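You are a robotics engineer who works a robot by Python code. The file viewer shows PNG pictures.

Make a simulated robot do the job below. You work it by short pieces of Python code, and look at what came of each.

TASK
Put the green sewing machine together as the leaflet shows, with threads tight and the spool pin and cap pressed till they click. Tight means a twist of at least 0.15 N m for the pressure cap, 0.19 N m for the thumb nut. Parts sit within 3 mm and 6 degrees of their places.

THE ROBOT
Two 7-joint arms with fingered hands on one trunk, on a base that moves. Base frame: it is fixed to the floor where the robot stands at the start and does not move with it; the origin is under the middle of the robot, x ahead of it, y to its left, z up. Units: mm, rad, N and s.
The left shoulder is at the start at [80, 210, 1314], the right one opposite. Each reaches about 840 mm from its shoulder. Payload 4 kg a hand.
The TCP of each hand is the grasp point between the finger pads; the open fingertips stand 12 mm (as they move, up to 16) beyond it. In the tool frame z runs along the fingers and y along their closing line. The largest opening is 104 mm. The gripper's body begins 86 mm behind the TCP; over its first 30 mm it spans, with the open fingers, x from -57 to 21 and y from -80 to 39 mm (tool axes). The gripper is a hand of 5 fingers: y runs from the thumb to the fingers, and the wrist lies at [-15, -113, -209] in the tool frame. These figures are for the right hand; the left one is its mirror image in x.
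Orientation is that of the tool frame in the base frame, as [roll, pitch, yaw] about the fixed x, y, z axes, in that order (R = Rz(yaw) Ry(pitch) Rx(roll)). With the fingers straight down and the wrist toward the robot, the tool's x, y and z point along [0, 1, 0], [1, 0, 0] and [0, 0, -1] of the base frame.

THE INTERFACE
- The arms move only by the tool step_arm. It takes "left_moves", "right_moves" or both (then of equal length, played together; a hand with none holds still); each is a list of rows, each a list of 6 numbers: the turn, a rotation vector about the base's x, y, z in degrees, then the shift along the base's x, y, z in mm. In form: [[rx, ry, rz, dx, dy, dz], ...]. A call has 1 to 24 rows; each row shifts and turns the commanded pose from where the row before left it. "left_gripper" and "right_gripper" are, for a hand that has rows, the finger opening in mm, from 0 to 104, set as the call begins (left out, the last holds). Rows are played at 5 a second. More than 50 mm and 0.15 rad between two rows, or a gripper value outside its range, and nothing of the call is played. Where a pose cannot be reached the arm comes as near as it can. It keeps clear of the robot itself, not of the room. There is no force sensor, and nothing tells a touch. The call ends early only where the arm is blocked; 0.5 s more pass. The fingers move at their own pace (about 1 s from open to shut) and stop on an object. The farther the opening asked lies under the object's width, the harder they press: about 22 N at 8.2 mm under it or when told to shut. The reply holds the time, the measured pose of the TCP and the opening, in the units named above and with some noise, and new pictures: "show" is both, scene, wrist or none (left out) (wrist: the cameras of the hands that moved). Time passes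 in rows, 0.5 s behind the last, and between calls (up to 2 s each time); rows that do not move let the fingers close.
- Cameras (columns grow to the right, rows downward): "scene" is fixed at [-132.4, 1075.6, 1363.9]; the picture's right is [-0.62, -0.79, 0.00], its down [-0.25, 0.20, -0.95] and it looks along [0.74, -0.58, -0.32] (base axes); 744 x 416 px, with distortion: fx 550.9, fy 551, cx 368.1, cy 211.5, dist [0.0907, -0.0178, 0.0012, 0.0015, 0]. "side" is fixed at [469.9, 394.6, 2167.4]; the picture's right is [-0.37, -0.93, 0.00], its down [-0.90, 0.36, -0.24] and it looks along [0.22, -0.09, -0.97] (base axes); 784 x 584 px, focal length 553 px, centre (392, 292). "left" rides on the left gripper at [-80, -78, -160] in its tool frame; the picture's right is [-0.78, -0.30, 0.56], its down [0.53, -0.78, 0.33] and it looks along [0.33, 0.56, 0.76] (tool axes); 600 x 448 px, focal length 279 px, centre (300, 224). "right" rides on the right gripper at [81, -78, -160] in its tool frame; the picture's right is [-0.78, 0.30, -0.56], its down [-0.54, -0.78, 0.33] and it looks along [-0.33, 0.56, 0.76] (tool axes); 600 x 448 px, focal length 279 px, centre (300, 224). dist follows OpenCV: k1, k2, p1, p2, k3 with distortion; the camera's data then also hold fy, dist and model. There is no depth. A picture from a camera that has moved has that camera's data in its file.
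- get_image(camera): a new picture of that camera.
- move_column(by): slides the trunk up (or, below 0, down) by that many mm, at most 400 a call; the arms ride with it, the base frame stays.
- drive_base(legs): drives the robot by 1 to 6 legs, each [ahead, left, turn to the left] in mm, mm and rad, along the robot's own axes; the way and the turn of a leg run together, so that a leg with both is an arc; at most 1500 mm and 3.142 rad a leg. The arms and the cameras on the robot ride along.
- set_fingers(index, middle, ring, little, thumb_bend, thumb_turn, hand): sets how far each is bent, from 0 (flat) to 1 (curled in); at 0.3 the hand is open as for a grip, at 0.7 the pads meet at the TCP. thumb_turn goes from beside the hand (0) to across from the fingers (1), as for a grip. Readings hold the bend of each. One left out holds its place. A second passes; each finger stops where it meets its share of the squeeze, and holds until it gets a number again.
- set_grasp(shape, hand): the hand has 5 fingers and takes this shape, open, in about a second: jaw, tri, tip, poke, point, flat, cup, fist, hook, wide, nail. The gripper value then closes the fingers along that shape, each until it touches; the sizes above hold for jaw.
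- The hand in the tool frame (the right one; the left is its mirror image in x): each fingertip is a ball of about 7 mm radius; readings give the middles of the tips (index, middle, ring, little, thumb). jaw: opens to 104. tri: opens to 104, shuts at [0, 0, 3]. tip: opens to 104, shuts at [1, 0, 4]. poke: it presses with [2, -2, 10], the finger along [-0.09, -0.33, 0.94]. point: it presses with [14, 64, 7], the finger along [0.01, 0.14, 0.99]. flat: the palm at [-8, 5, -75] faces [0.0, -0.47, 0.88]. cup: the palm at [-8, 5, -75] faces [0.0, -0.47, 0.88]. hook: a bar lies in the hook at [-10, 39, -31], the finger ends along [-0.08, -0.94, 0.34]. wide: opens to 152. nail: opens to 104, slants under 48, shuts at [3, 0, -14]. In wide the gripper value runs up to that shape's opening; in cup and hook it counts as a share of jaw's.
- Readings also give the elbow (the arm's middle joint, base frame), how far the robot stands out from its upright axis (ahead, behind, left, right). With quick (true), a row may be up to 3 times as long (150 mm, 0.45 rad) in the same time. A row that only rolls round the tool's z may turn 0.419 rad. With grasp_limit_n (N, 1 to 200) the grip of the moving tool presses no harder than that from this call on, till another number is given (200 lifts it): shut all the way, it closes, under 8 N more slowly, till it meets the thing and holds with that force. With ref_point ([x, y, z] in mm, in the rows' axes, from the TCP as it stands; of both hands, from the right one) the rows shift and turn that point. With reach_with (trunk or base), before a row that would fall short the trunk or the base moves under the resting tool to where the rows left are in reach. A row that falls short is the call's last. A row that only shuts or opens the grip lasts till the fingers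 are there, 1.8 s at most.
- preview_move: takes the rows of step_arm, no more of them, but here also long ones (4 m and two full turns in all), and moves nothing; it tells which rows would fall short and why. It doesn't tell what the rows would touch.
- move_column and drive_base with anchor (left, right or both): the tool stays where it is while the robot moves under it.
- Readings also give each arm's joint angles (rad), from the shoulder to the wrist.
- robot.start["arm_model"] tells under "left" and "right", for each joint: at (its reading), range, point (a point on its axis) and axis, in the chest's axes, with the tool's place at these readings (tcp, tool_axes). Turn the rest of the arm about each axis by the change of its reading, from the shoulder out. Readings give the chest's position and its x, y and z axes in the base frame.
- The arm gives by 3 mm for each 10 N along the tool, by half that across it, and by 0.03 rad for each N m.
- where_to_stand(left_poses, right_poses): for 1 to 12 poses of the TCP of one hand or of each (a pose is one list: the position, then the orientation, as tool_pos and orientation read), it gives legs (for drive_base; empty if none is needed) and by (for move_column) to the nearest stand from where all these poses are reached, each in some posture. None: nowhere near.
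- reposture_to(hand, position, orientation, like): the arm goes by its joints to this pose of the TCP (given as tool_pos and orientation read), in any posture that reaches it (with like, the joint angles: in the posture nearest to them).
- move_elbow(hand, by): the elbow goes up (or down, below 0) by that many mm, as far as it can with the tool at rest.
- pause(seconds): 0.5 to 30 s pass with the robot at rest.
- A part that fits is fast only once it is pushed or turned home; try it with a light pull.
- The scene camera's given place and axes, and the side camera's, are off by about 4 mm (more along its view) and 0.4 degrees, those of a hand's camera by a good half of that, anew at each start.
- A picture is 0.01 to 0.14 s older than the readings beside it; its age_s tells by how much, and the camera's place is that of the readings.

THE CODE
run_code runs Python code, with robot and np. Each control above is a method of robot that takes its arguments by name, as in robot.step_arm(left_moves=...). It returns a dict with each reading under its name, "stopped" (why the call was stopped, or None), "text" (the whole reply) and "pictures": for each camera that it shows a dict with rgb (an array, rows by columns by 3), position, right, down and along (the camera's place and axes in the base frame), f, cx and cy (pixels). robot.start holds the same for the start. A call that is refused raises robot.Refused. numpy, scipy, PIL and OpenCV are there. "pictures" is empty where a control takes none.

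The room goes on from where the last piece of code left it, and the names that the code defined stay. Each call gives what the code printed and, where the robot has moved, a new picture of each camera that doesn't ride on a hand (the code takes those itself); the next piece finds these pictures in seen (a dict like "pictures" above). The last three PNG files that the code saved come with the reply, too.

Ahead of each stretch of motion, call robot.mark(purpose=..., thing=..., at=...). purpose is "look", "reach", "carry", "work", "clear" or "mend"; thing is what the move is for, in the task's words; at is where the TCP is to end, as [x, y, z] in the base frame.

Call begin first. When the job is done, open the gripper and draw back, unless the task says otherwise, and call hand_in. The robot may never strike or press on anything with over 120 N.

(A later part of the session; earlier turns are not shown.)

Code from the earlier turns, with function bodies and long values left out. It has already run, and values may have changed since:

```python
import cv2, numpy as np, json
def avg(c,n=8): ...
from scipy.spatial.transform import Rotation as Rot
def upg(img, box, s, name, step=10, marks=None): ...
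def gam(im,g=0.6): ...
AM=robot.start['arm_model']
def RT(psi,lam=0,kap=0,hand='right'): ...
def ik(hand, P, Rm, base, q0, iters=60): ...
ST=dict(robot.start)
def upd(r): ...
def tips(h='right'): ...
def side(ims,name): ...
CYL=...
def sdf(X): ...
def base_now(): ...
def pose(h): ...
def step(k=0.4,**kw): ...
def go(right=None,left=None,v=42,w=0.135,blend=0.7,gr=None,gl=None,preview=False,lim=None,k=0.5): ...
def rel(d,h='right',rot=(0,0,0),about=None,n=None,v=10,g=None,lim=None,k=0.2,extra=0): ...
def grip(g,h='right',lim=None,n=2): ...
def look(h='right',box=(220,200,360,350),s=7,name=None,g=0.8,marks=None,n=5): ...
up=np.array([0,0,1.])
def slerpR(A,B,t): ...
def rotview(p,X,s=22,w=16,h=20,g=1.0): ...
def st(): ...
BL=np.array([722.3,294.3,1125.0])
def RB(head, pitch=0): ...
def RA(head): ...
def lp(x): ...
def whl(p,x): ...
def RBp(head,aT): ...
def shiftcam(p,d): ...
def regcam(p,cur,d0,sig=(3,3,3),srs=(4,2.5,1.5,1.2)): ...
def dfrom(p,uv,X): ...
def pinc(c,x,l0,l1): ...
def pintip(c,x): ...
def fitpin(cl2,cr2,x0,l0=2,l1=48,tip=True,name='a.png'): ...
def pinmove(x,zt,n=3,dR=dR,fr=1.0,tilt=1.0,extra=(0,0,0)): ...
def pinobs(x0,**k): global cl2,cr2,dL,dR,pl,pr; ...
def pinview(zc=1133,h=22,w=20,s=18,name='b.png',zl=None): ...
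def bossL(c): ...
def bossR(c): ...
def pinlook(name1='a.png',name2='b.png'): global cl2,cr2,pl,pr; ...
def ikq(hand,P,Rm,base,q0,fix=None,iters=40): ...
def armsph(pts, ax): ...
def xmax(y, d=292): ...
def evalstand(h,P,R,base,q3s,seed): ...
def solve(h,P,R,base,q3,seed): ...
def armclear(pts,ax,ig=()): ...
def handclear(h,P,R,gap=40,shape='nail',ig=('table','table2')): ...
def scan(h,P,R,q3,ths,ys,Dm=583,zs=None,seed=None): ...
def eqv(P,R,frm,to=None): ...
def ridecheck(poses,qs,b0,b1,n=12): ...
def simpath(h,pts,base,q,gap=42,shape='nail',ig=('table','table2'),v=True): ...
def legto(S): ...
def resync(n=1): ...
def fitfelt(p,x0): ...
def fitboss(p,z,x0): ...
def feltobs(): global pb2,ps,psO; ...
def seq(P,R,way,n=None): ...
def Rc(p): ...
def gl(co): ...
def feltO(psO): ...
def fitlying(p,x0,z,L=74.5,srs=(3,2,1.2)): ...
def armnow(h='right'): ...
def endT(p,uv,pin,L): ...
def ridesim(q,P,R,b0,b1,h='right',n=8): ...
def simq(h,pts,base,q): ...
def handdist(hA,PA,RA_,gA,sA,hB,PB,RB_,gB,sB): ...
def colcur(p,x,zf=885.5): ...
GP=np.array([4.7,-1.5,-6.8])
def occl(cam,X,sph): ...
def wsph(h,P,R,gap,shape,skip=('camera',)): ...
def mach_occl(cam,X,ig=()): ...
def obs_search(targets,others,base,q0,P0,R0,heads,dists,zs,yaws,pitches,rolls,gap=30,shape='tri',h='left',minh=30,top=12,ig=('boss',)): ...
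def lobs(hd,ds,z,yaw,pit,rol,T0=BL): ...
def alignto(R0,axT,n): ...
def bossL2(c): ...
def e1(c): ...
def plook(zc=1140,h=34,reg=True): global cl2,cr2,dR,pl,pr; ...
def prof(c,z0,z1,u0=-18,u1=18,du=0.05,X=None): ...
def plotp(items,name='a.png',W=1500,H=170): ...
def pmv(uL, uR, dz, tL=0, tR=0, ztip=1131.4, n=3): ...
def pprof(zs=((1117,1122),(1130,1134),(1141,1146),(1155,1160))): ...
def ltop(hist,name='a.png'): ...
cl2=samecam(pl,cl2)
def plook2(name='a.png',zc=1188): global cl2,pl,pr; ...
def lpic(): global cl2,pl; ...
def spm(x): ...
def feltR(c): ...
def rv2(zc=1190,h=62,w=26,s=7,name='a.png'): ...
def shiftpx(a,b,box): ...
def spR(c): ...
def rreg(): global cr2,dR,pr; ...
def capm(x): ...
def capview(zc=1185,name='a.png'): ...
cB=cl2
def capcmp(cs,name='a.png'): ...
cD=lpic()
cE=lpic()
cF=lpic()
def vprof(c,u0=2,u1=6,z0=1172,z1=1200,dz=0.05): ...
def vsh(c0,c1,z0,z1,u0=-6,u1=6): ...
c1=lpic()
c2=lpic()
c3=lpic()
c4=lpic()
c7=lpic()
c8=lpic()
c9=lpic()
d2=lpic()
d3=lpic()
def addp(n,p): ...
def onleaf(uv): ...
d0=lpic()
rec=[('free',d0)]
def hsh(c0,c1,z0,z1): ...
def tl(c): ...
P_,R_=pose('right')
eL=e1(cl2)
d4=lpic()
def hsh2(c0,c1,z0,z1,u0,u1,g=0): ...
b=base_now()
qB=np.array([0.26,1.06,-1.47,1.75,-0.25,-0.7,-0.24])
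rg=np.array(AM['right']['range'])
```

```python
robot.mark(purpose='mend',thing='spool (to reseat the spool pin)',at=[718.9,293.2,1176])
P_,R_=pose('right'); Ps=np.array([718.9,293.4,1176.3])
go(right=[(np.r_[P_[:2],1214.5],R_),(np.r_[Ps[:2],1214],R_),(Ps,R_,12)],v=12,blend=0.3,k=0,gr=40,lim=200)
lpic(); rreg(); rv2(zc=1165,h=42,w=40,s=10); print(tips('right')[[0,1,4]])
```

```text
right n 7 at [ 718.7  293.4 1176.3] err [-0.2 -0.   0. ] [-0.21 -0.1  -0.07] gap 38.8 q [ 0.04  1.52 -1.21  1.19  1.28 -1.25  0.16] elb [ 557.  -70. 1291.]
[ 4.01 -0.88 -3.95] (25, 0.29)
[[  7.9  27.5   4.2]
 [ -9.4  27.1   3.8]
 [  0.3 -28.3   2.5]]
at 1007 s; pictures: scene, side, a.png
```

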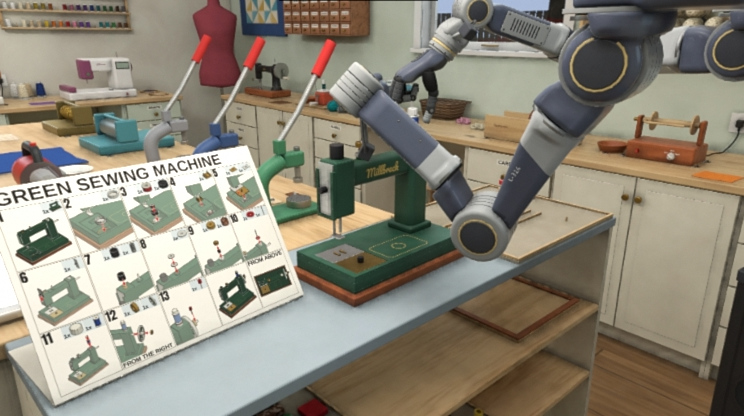

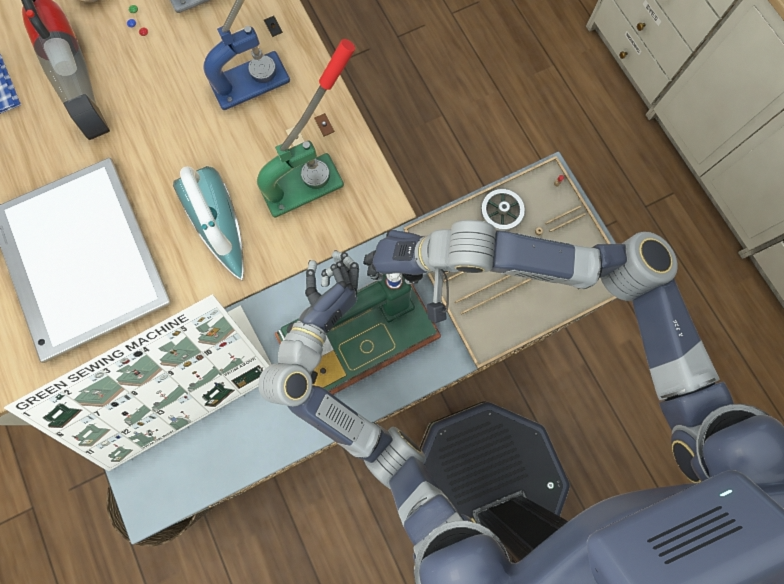

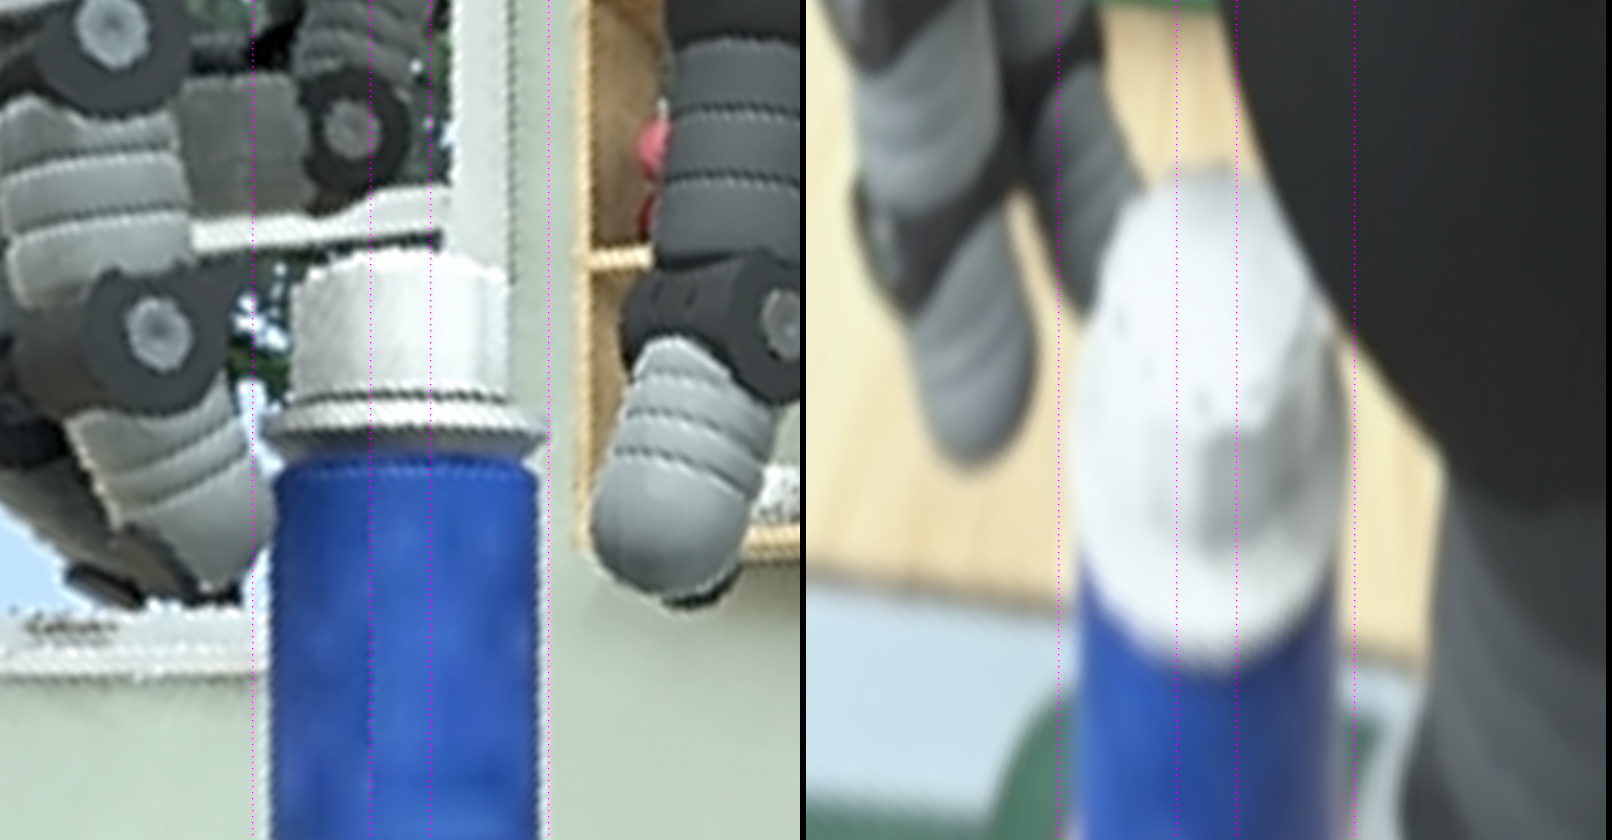

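```python
grip(18,lim=12,n=3)
rel((0,0,14),n=3,k=0); cS1=lpic()
if abs(step.dev[2])<2.5:
    rel((0,0,58),n=7,k=0)
lpic(); pr=look('right',n=10)
side([rotview(cS1,np.r_[BL[:2],1170],s=7,w=34,h=62,g=0.9),rotview(cl2,np.r_[BL[:2],1190],s=6,w=40,h=72,g=0.9),upg(gam(pr['rgb'],1.5),(235,230,335,325),8,None)],'a.png')
```

```text
gap 22.1 tips [8.2, 17.0, 4.4] [0.2, -17.5, 3.2] dev [-0.4 -0.8 -0.2]
est [ 718.9  293.4 1190.3] dev [-1.2 -0.7  0.1] [-0.3  -0.1  -0.03] gap 22.2
est [ 718.9  293.4 1248.3] dev [-0.8 -1.1  0.7] [-0.27 -0.1   0.  ] gap 22.2
at 1012 s; pictures: scene, side, a.png
```

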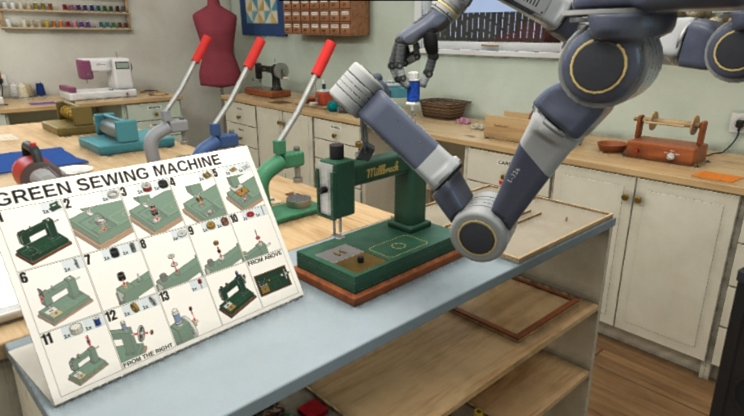

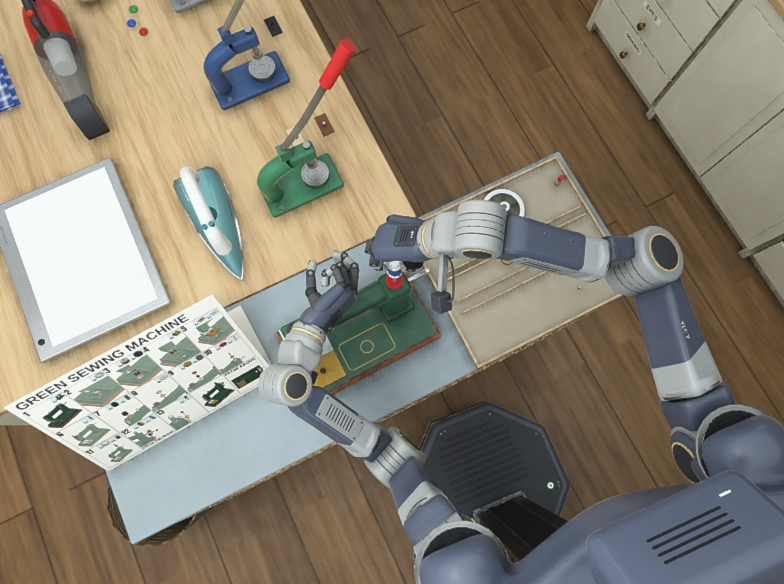

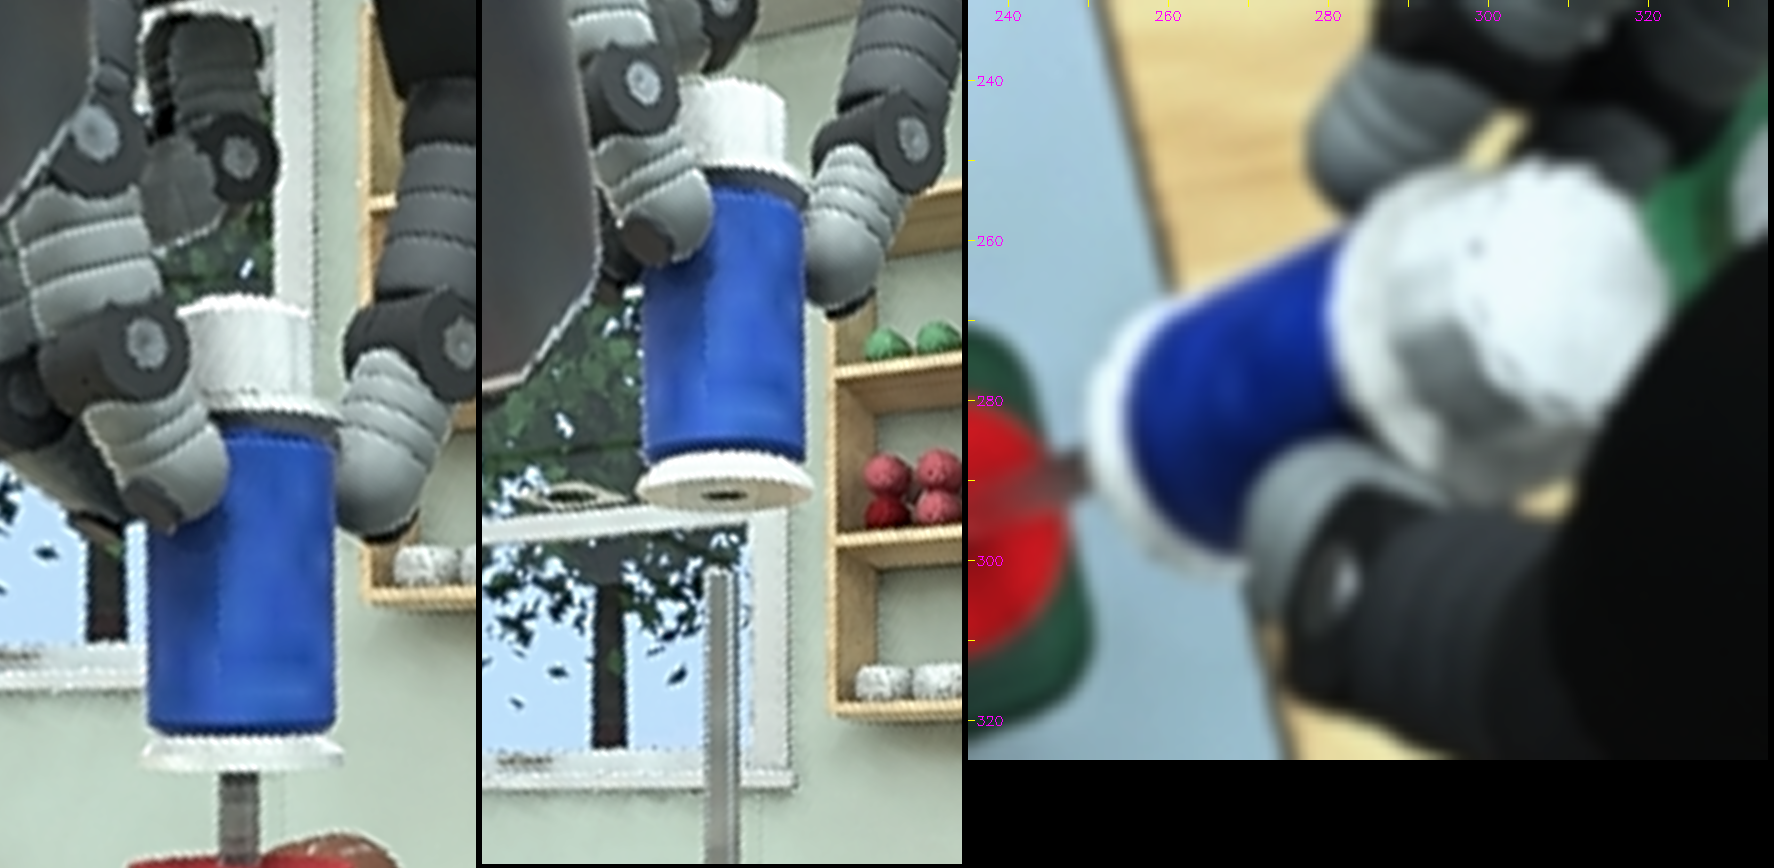

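```python
P_,R_=pose('right'); RP=RT(25); Sp2=np.array([610,95,935.])
robot.mark(purpose='mend',thing='spool (set aside)',at=[610,95,930])
w4=[(P_+[-35,-70,0],RT(48),20),(np.array([625,115,1150.]),RT(33)),(Sp2+[0,0,45],RP),(Sp2,RP,12)]
pts=seq(P_,R_,w4); simpath('right',pts,base_now(),ST['right_joint angles'],gap=27,shape='tri',ig=('spool','cap','table'))
print([round(float(min(d.min() for k,d in sdf((P+R@np.array([2,2,46.]))[None]).items() if k not in('spool','cap'))),0) for P,R in pts])
go(right=w4,v=28,w=0.09,blend=1.2,k=0.3)
pr=look('right',n=10); upg(gam(pr['rgb'],1.5),(225,230,335,325),8,'a.png');
```

```text
arm (159.3, 'j7', 'table', 16) hand (44.6, 'index', 'pin', 1) ikerr 0.0002 margin 0.51 q [ 0.87  0.96 -1.87  1.9   0.43 -1.06  0.84] elb [ 402. -246. 1144.]
[12.0, 25.0, 44.0, 63.0, 87.0, 99.0, 112.0, 128.0, 140.0, 149.0, 116.0, 75.0, 48.0, 35.0, 23.0, 12.0, 8.0]
right n 22 at [609.4  95.2 934.8] err [-0.6  0.2 -0.2] [-0.21  0.24  0.27] gap 21.8 q [ 0.87  0.96 -1.88  1.91  0.44 -1.06  0.84] elb [ 401. -247. 1146.]
at 1018 s; pictures: scene, side, a.png
```

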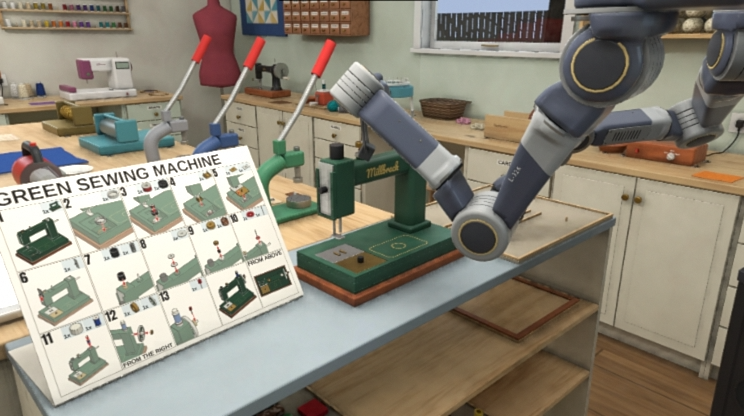

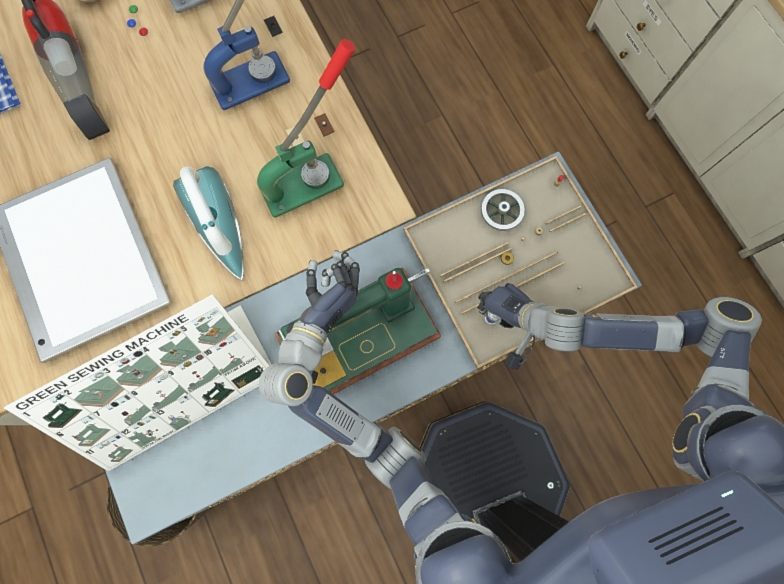

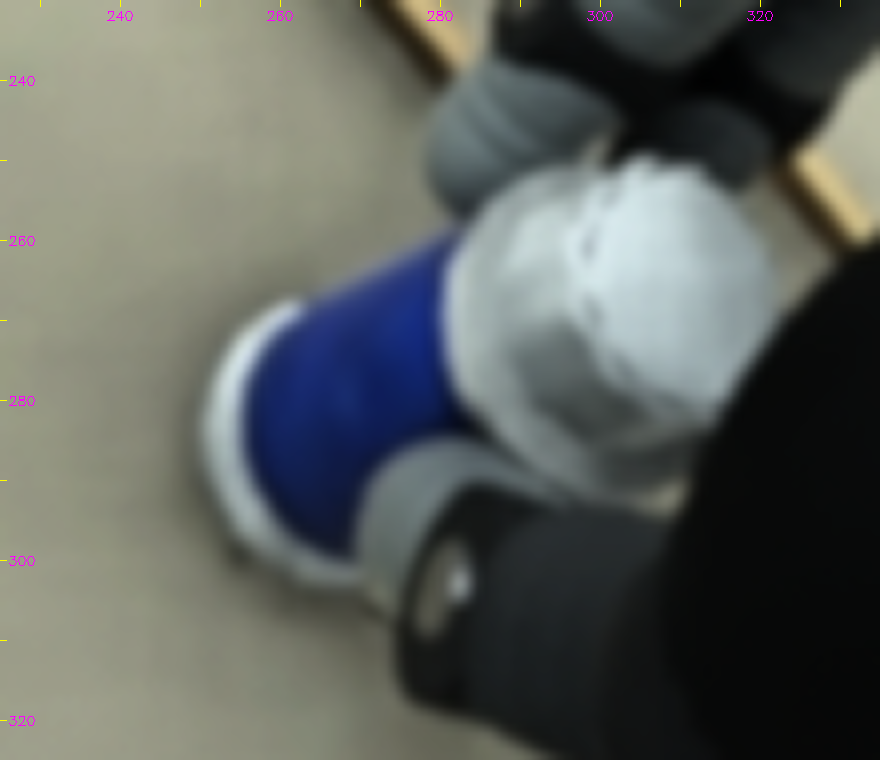

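```python
rel((0,0,-5),n=3,k=0); 
if step.dev[2]<1.2: rel((0,0,-2),n=1,k=0)
pr2=look('right',n=8); side([upg(gam(p['rgb'],1.5),(225,230,335,325),8,None) for p in (pr,pr2)],'a.png')
CYL['spool']=(610,95,15,885,950); CYL.pop('cap',None); CYL['pin']=(722.3,294.3,3.2,1120,1191)
P_,R_=pose('right'); b=base_now()
for head in (80,97):
    RX=RA(head); PX=np.array([719.5,294.5,1166.5])-RX@GP
    w5=[(P_+[0,0,55],R_,22),(np.array([660,130,1130.]),slerpR(R_,RX,0.5)),(PX+[0,-25,62],RX),(PX+[0,0,45],RX,18)]
    pts=seq(P_,R_,w5); q=simpath('right',pts[2:],b,ST['right_joint angles'],gap=40,shape='tri',ig=()); simq('right',pts,b,ST['right_joint angles'])
    q2=simpath('right',seq(*pts[-1],[(PX,RX)]),b,q,gap=20,shape='nail',ig=('pin',))
    print(len(pts),handdist('right',PX,RX,20,'nail','left',*pose('left'),30,'tri')[:1],handdist('right',*pts[-1],104,'nail','left',*pose('left'),30,'tri')[:1])
```

```text
est [609.8  95.1 929.9] dev [ 0.1 -1.1  0.7] [-0.18  0.11  0.16] gap 21.9
est [609.8  95.1 927.9] dev [-0.3 -0.3  2.8] [-0.13  0.07  0.14] gap 22.9
arm (98.2, 'j7', 'pillar', 15) hand (13.5, 'others', 'pin', 15) ikerr 0.0002 margin 0.57 q [ 0.18  0.55 -0.88  1.66  0.3  -0.43  1.71] elb [ 399.  -85. 1051.]
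  max step [0.16 0.06 0.12 0.05 0.15 0.07 0.15] q1max 0.99 q6 -1.14 -0.43
arm (80.7, 'j7', 'pillar', 2) hand (-8.5, 'others', 'pillar', 2) ikerr 0.0 margin 0.92 q [ 0.23  0.48 -0.94  1.59  0.32 -0.3   1.65] elb [ 379.  -88. 1041.]
18 [(71.8, 'index', 'index')] [(74.5, 'others', 'index')]
arm (96.4, 'j7', 'shaft', 15) hand (12.7, 'others', 'pin', 15) ikerr 0.0001 margin 0.58 q [ 0.38  0.81 -1.12  1.49  1.48 -0.35  0.86] elb [ 447. -137. 1099.]
  max step [0.1  0.04 0.08 0.05 0.15 0.1  0.04] q1max 0.94 q6 -1.14 -0.35
arm (65.3, 'j7', 'shaft', 2) hand (-9.5, 'others', 'pillar', 2) ikerr 0.0001 margin 1.09 q [ 0.36  0.69 -1.08  1.42  1.67 -0.36  0.54] elb [ 424. -124. 1076.]
18 [(66.3, 'index', 'index')] [(59.8, 'index', 'others')]
at 1019 s; pictures: scene, side, a.png
```

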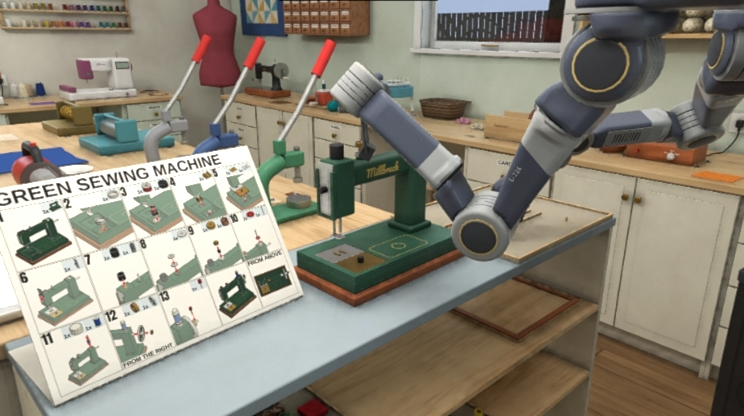

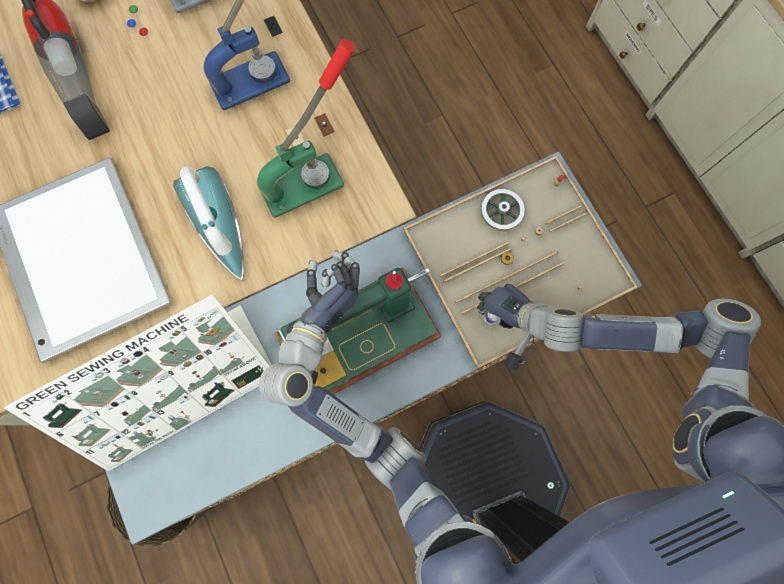

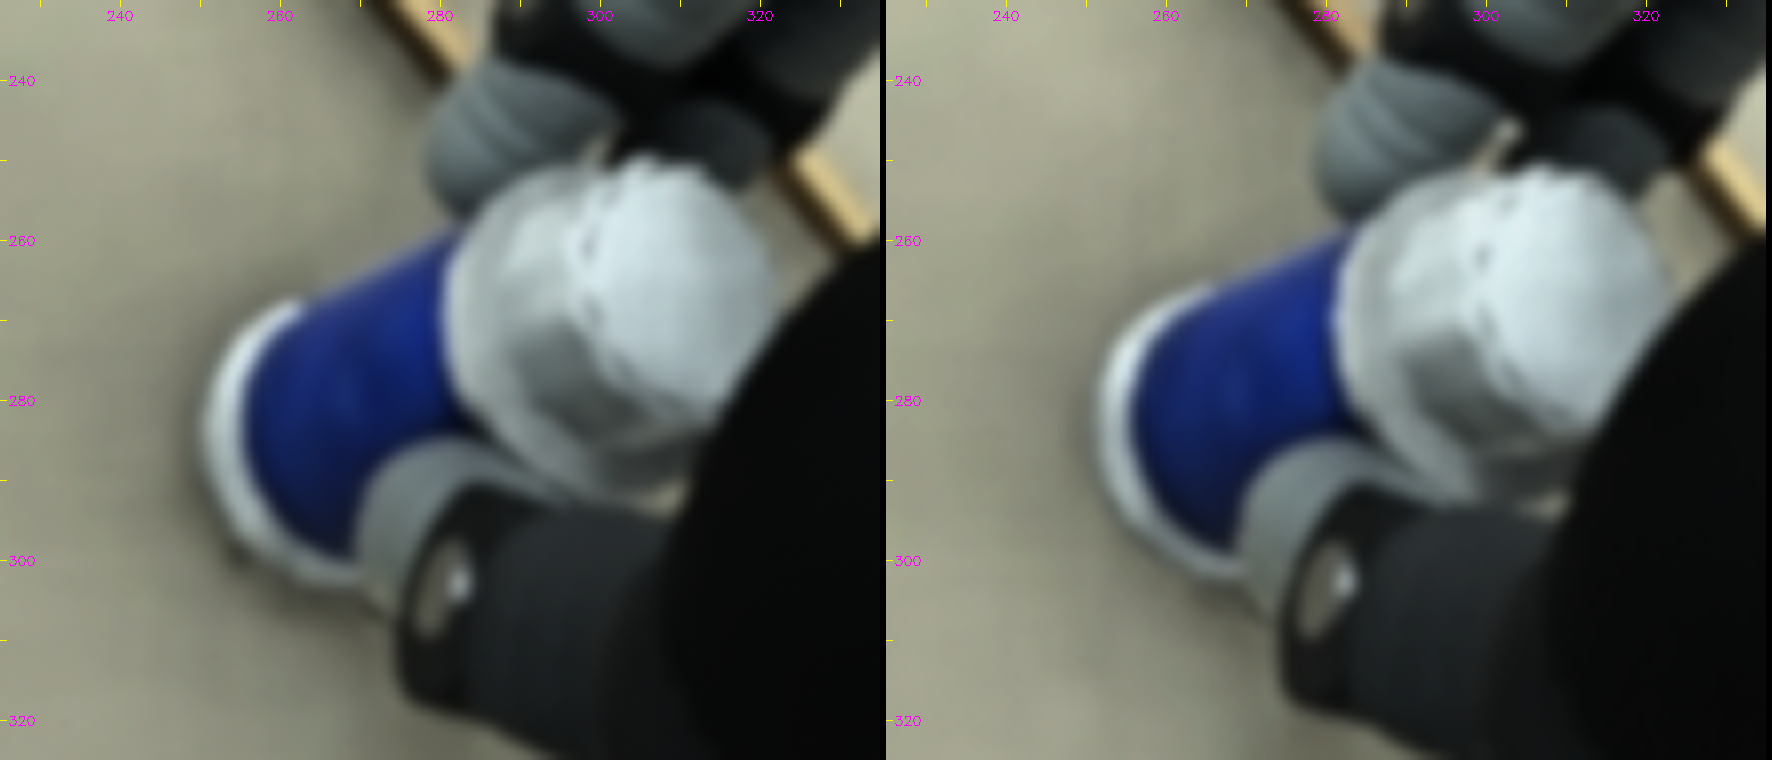

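```python
PspT,RspT=pose('right'); PspT=PspT+[0,0,2.2]
rel((0,0,2.2),n=1,k=0); grip(42,lim=200,n=1)
P_,R_=pose('right'); head=92; RX=RA(head); PX=np.array([719.5,294.5,1166.5])-RX@GP
robot.mark(purpose='mend',thing='spool pin',at=[float(x) for x in PX])
w5=[(P_+[0,0,55],R_,22),(np.array([660,130,1130.]),slerpR(R_,RX,0.5)),(PX+[0,-35,48],RX)]
go(right=w5,v=40,w=0.13,blend=1.0)
upd(robot.set_grasp(shape='nail',hand='right'))
go(right=[(PX+[0,0,30],RX)],v=14,gr=22)
pr=look('right',n=10); lpic(); so=avg('side',8)
side([rotview(cl2,np.r_[BL[:2],1150],s=6,w=60,h=65,g=0.8),upg(gam(pr['rgb'],0.8),(250,190,400,320),6,None)],'a.png')
upg(gam(so['rgb'],0.8),(365,235,465,315),10,'b.png');
```

```text
est [609.8  95.1 930.1] dev [ 1.  -1.   1.4] [-0.18  0.09  0.17] gap 22.9
gap 42.4 tips [9.3, 28.1, 4.2] [-0.1, -29.3, 3.1] dev [ 0.9 -1.   1.2]
right n 17 at [ 721.1  265.8 1208.8] err [ 0.4 -0.5 -1. ] [-0.34  0.25 -0.03] gap 42.6 q [ 0.49  0.74 -1.13  1.61  1.23 -0.38  1.07] elb [ 419. -151. 1087.]
right n 5 at [ 721.6  300.5 1191.8] err [ 0.8 -0.8 -0. ] [-0.04 -0.09  0.12] gap 25.7 q [ 0.37  0.72 -1.1   1.54  1.16 -0.31  1.09] elb [ 429. -127. 1081.]
at 1028 s; pictures: scene, side, a.png, b.png
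```

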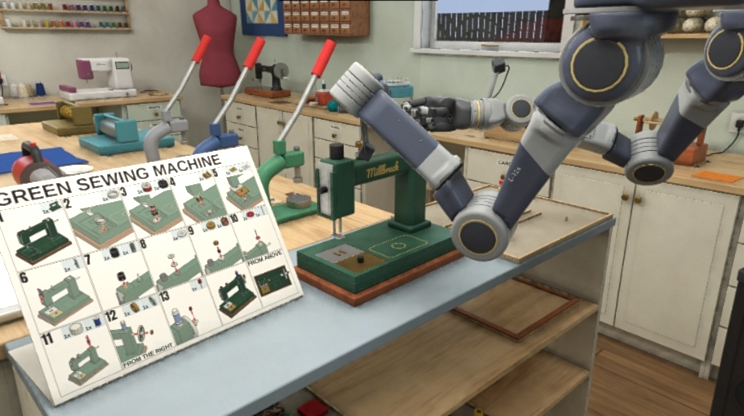

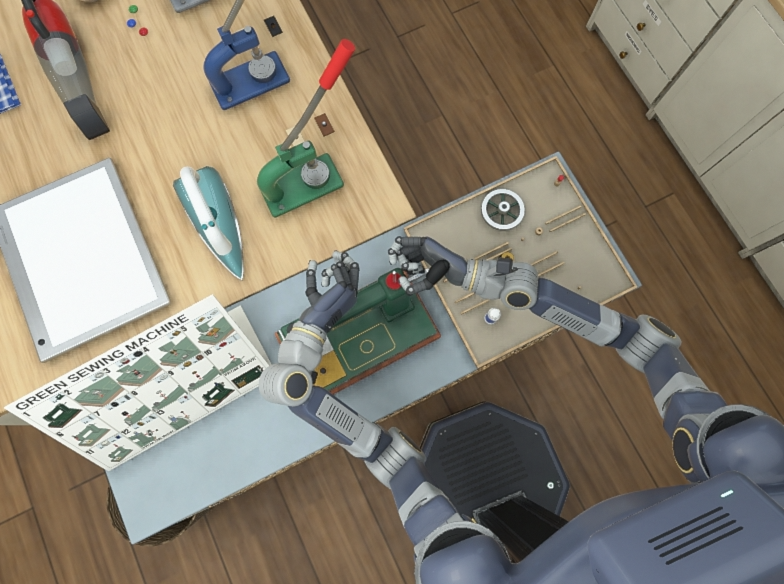

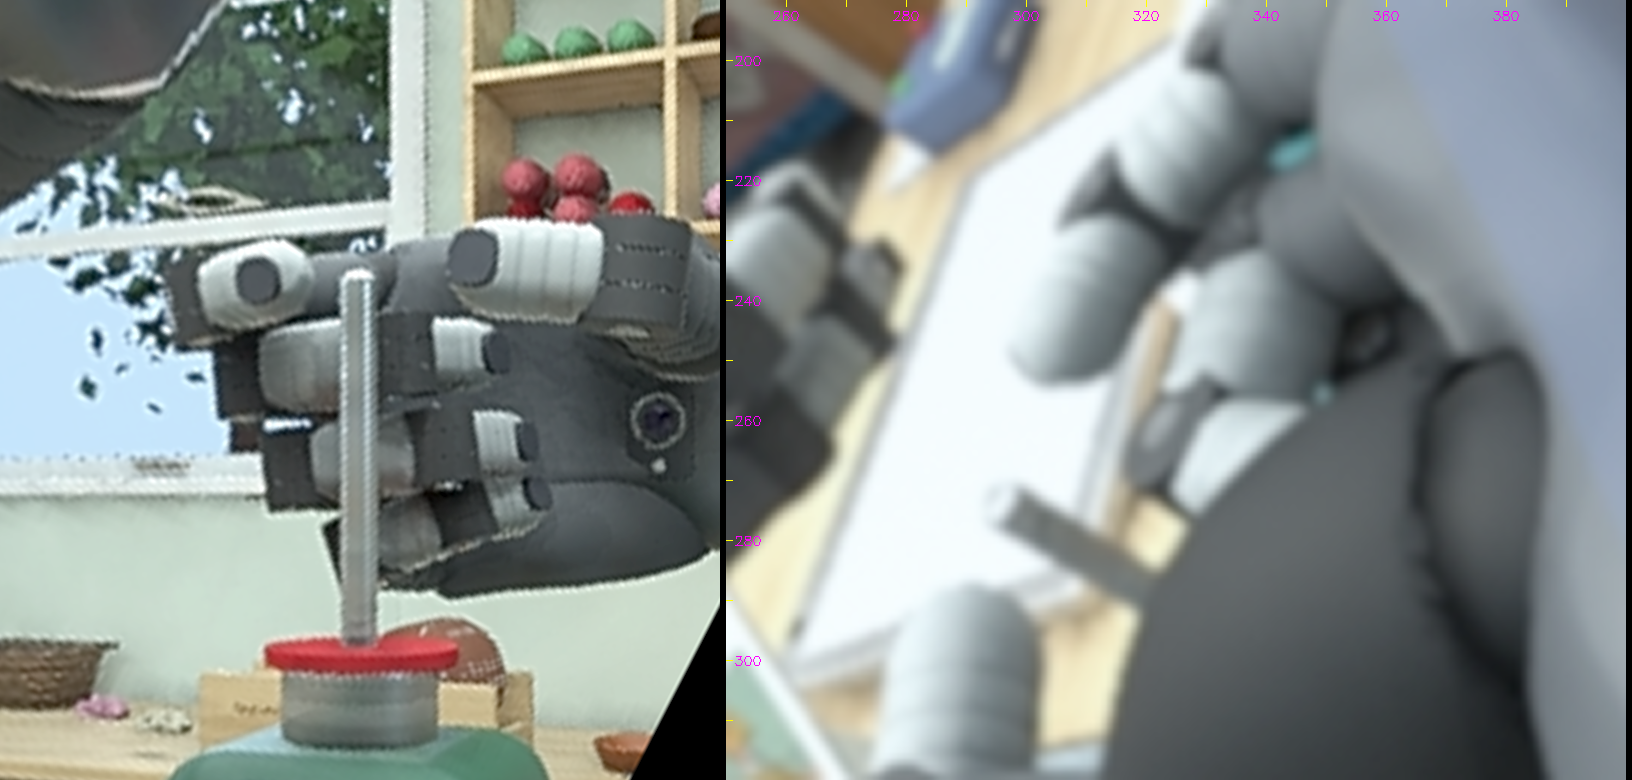

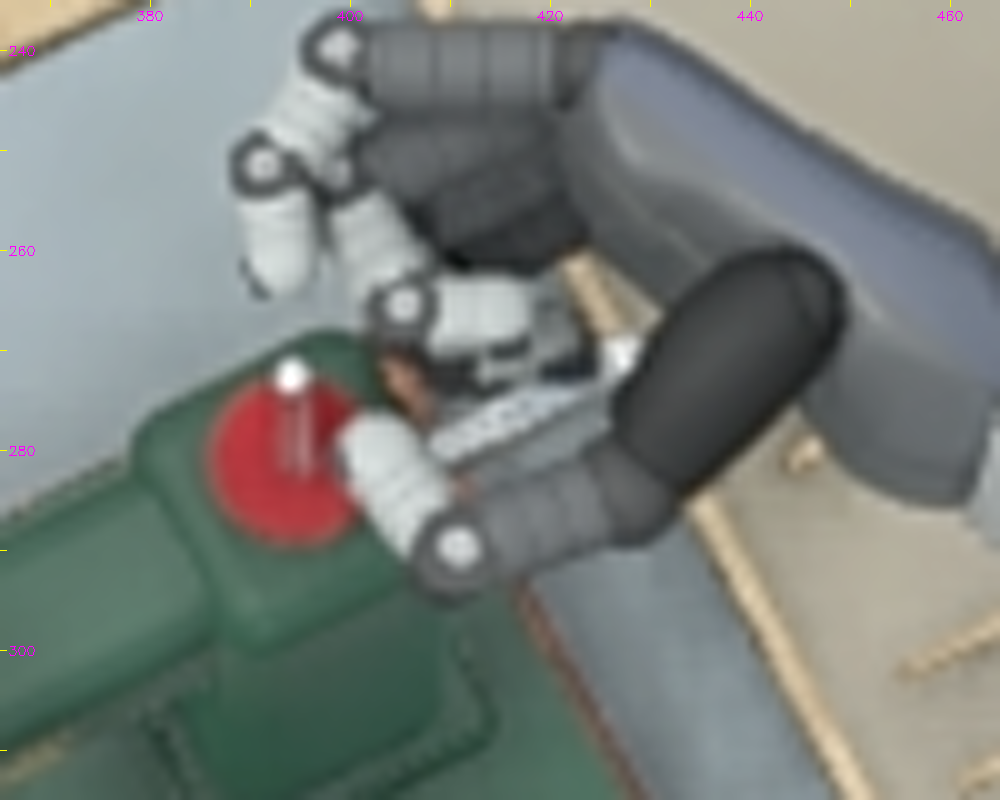

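```python
P_,R_=pose('right'); ab=R_@GP
rel((0,0,-17),rot=(0,0,-14),about=ab,n=4,g=13,k=0)
def raview():
    global pr,so
    pr=look('right',n=10); lpic(); so=avg('side',8); s_=avg('scene',8)
    side([rotview(cl2,np.r_[BL[:2],1135],s=7,w=55,h=55,g=0.8),upg(gam(pr['rgb'],0.8),(260,215,360,315),8,None)],'a.png')
    side([upg(gam(so['rgb'],0.6),(375,240,445,300),13,None),upg(gam(s_['rgb'],0.6),(395,95,455,160),12,None)],'b.png')
raview(); print(tips('right'))
```

```text
est [ 722.8  300.4 1174.8] dev [-0.3 -0.4  1.5] [-0.03  0.05 -0.09] gap 12.8
[[  3.   14.9 -13.4]
 [ -9.1  -3.9 -47.6]
 [-25.   -6.5 -55. ]
 [-37.   -7.5 -62. ]
 [  3.6 -14.8 -14.6]]
at 1030 s; pictures: scene, side, a.png, b.png
```

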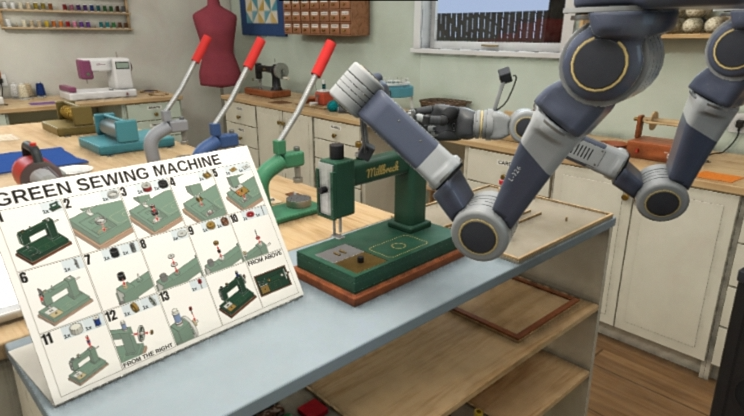

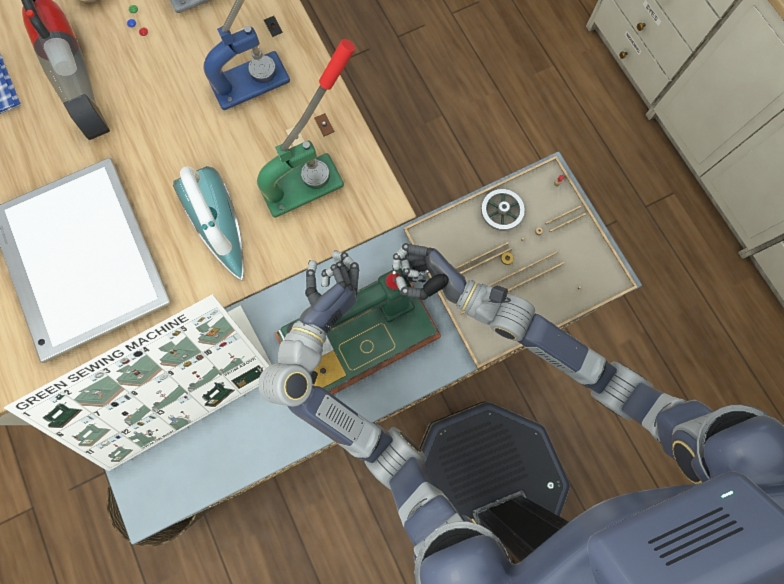

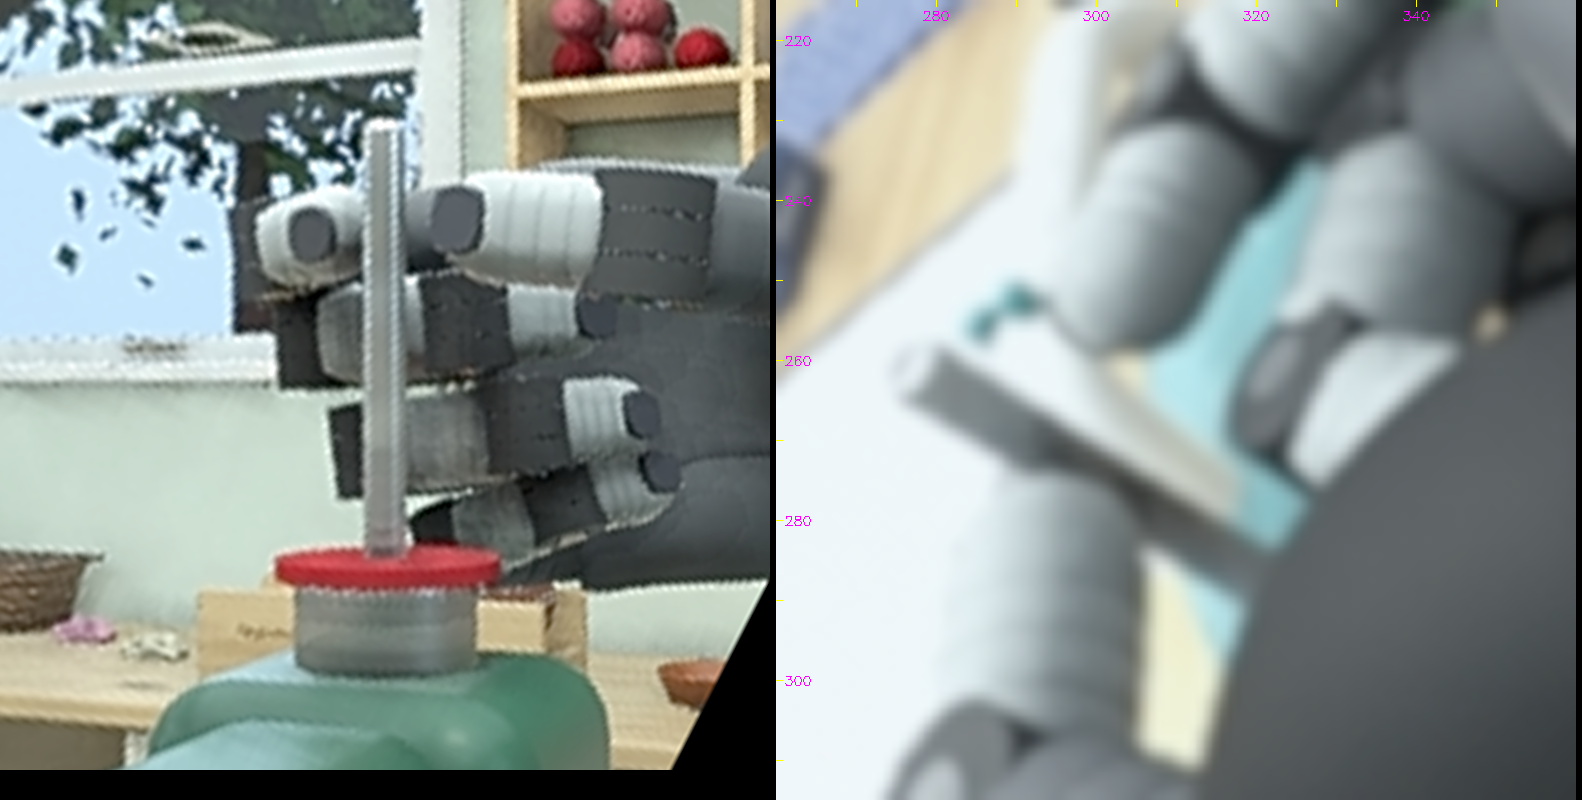

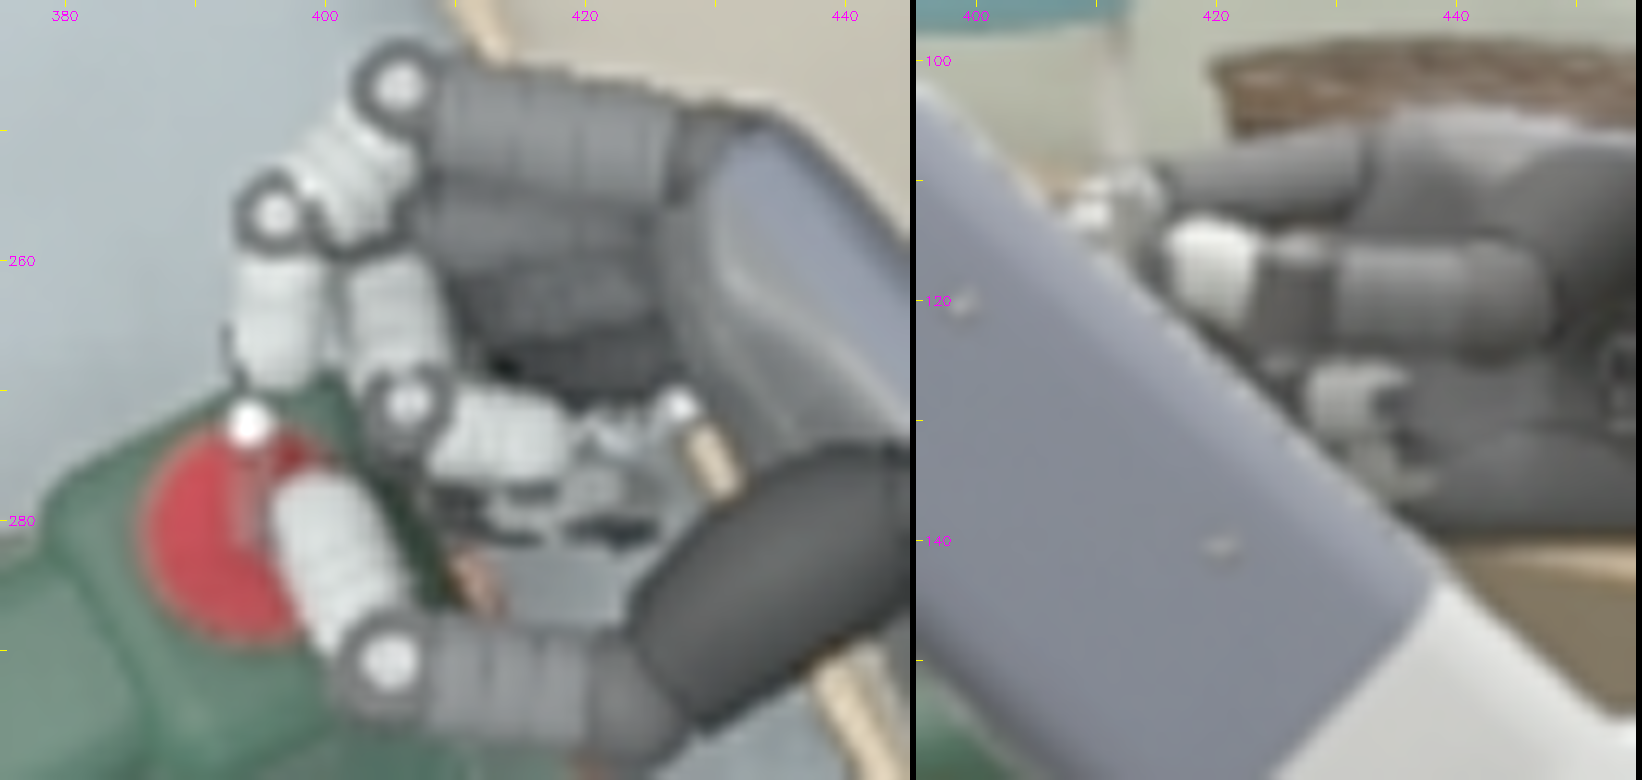

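```python
rel((0,0,-13.5),n=4,k=0); raview(); print(tips('right'))
```

```text
est [ 722.8  300.4 1161.3] dev [ 0.5  0.2 -0.1] [-0.    0.05 -0.11] gap 12.8
[[  3.   14.9 -13.4]
 [ -9.1  -3.9 -47.6]
 [-25.   -6.5 -55. ]
 [-37.   -7.5 -62. ]
 [  3.6 -14.8 -14.6]]
at 1031 s; pictures: scene, side, a.png, b.png
```

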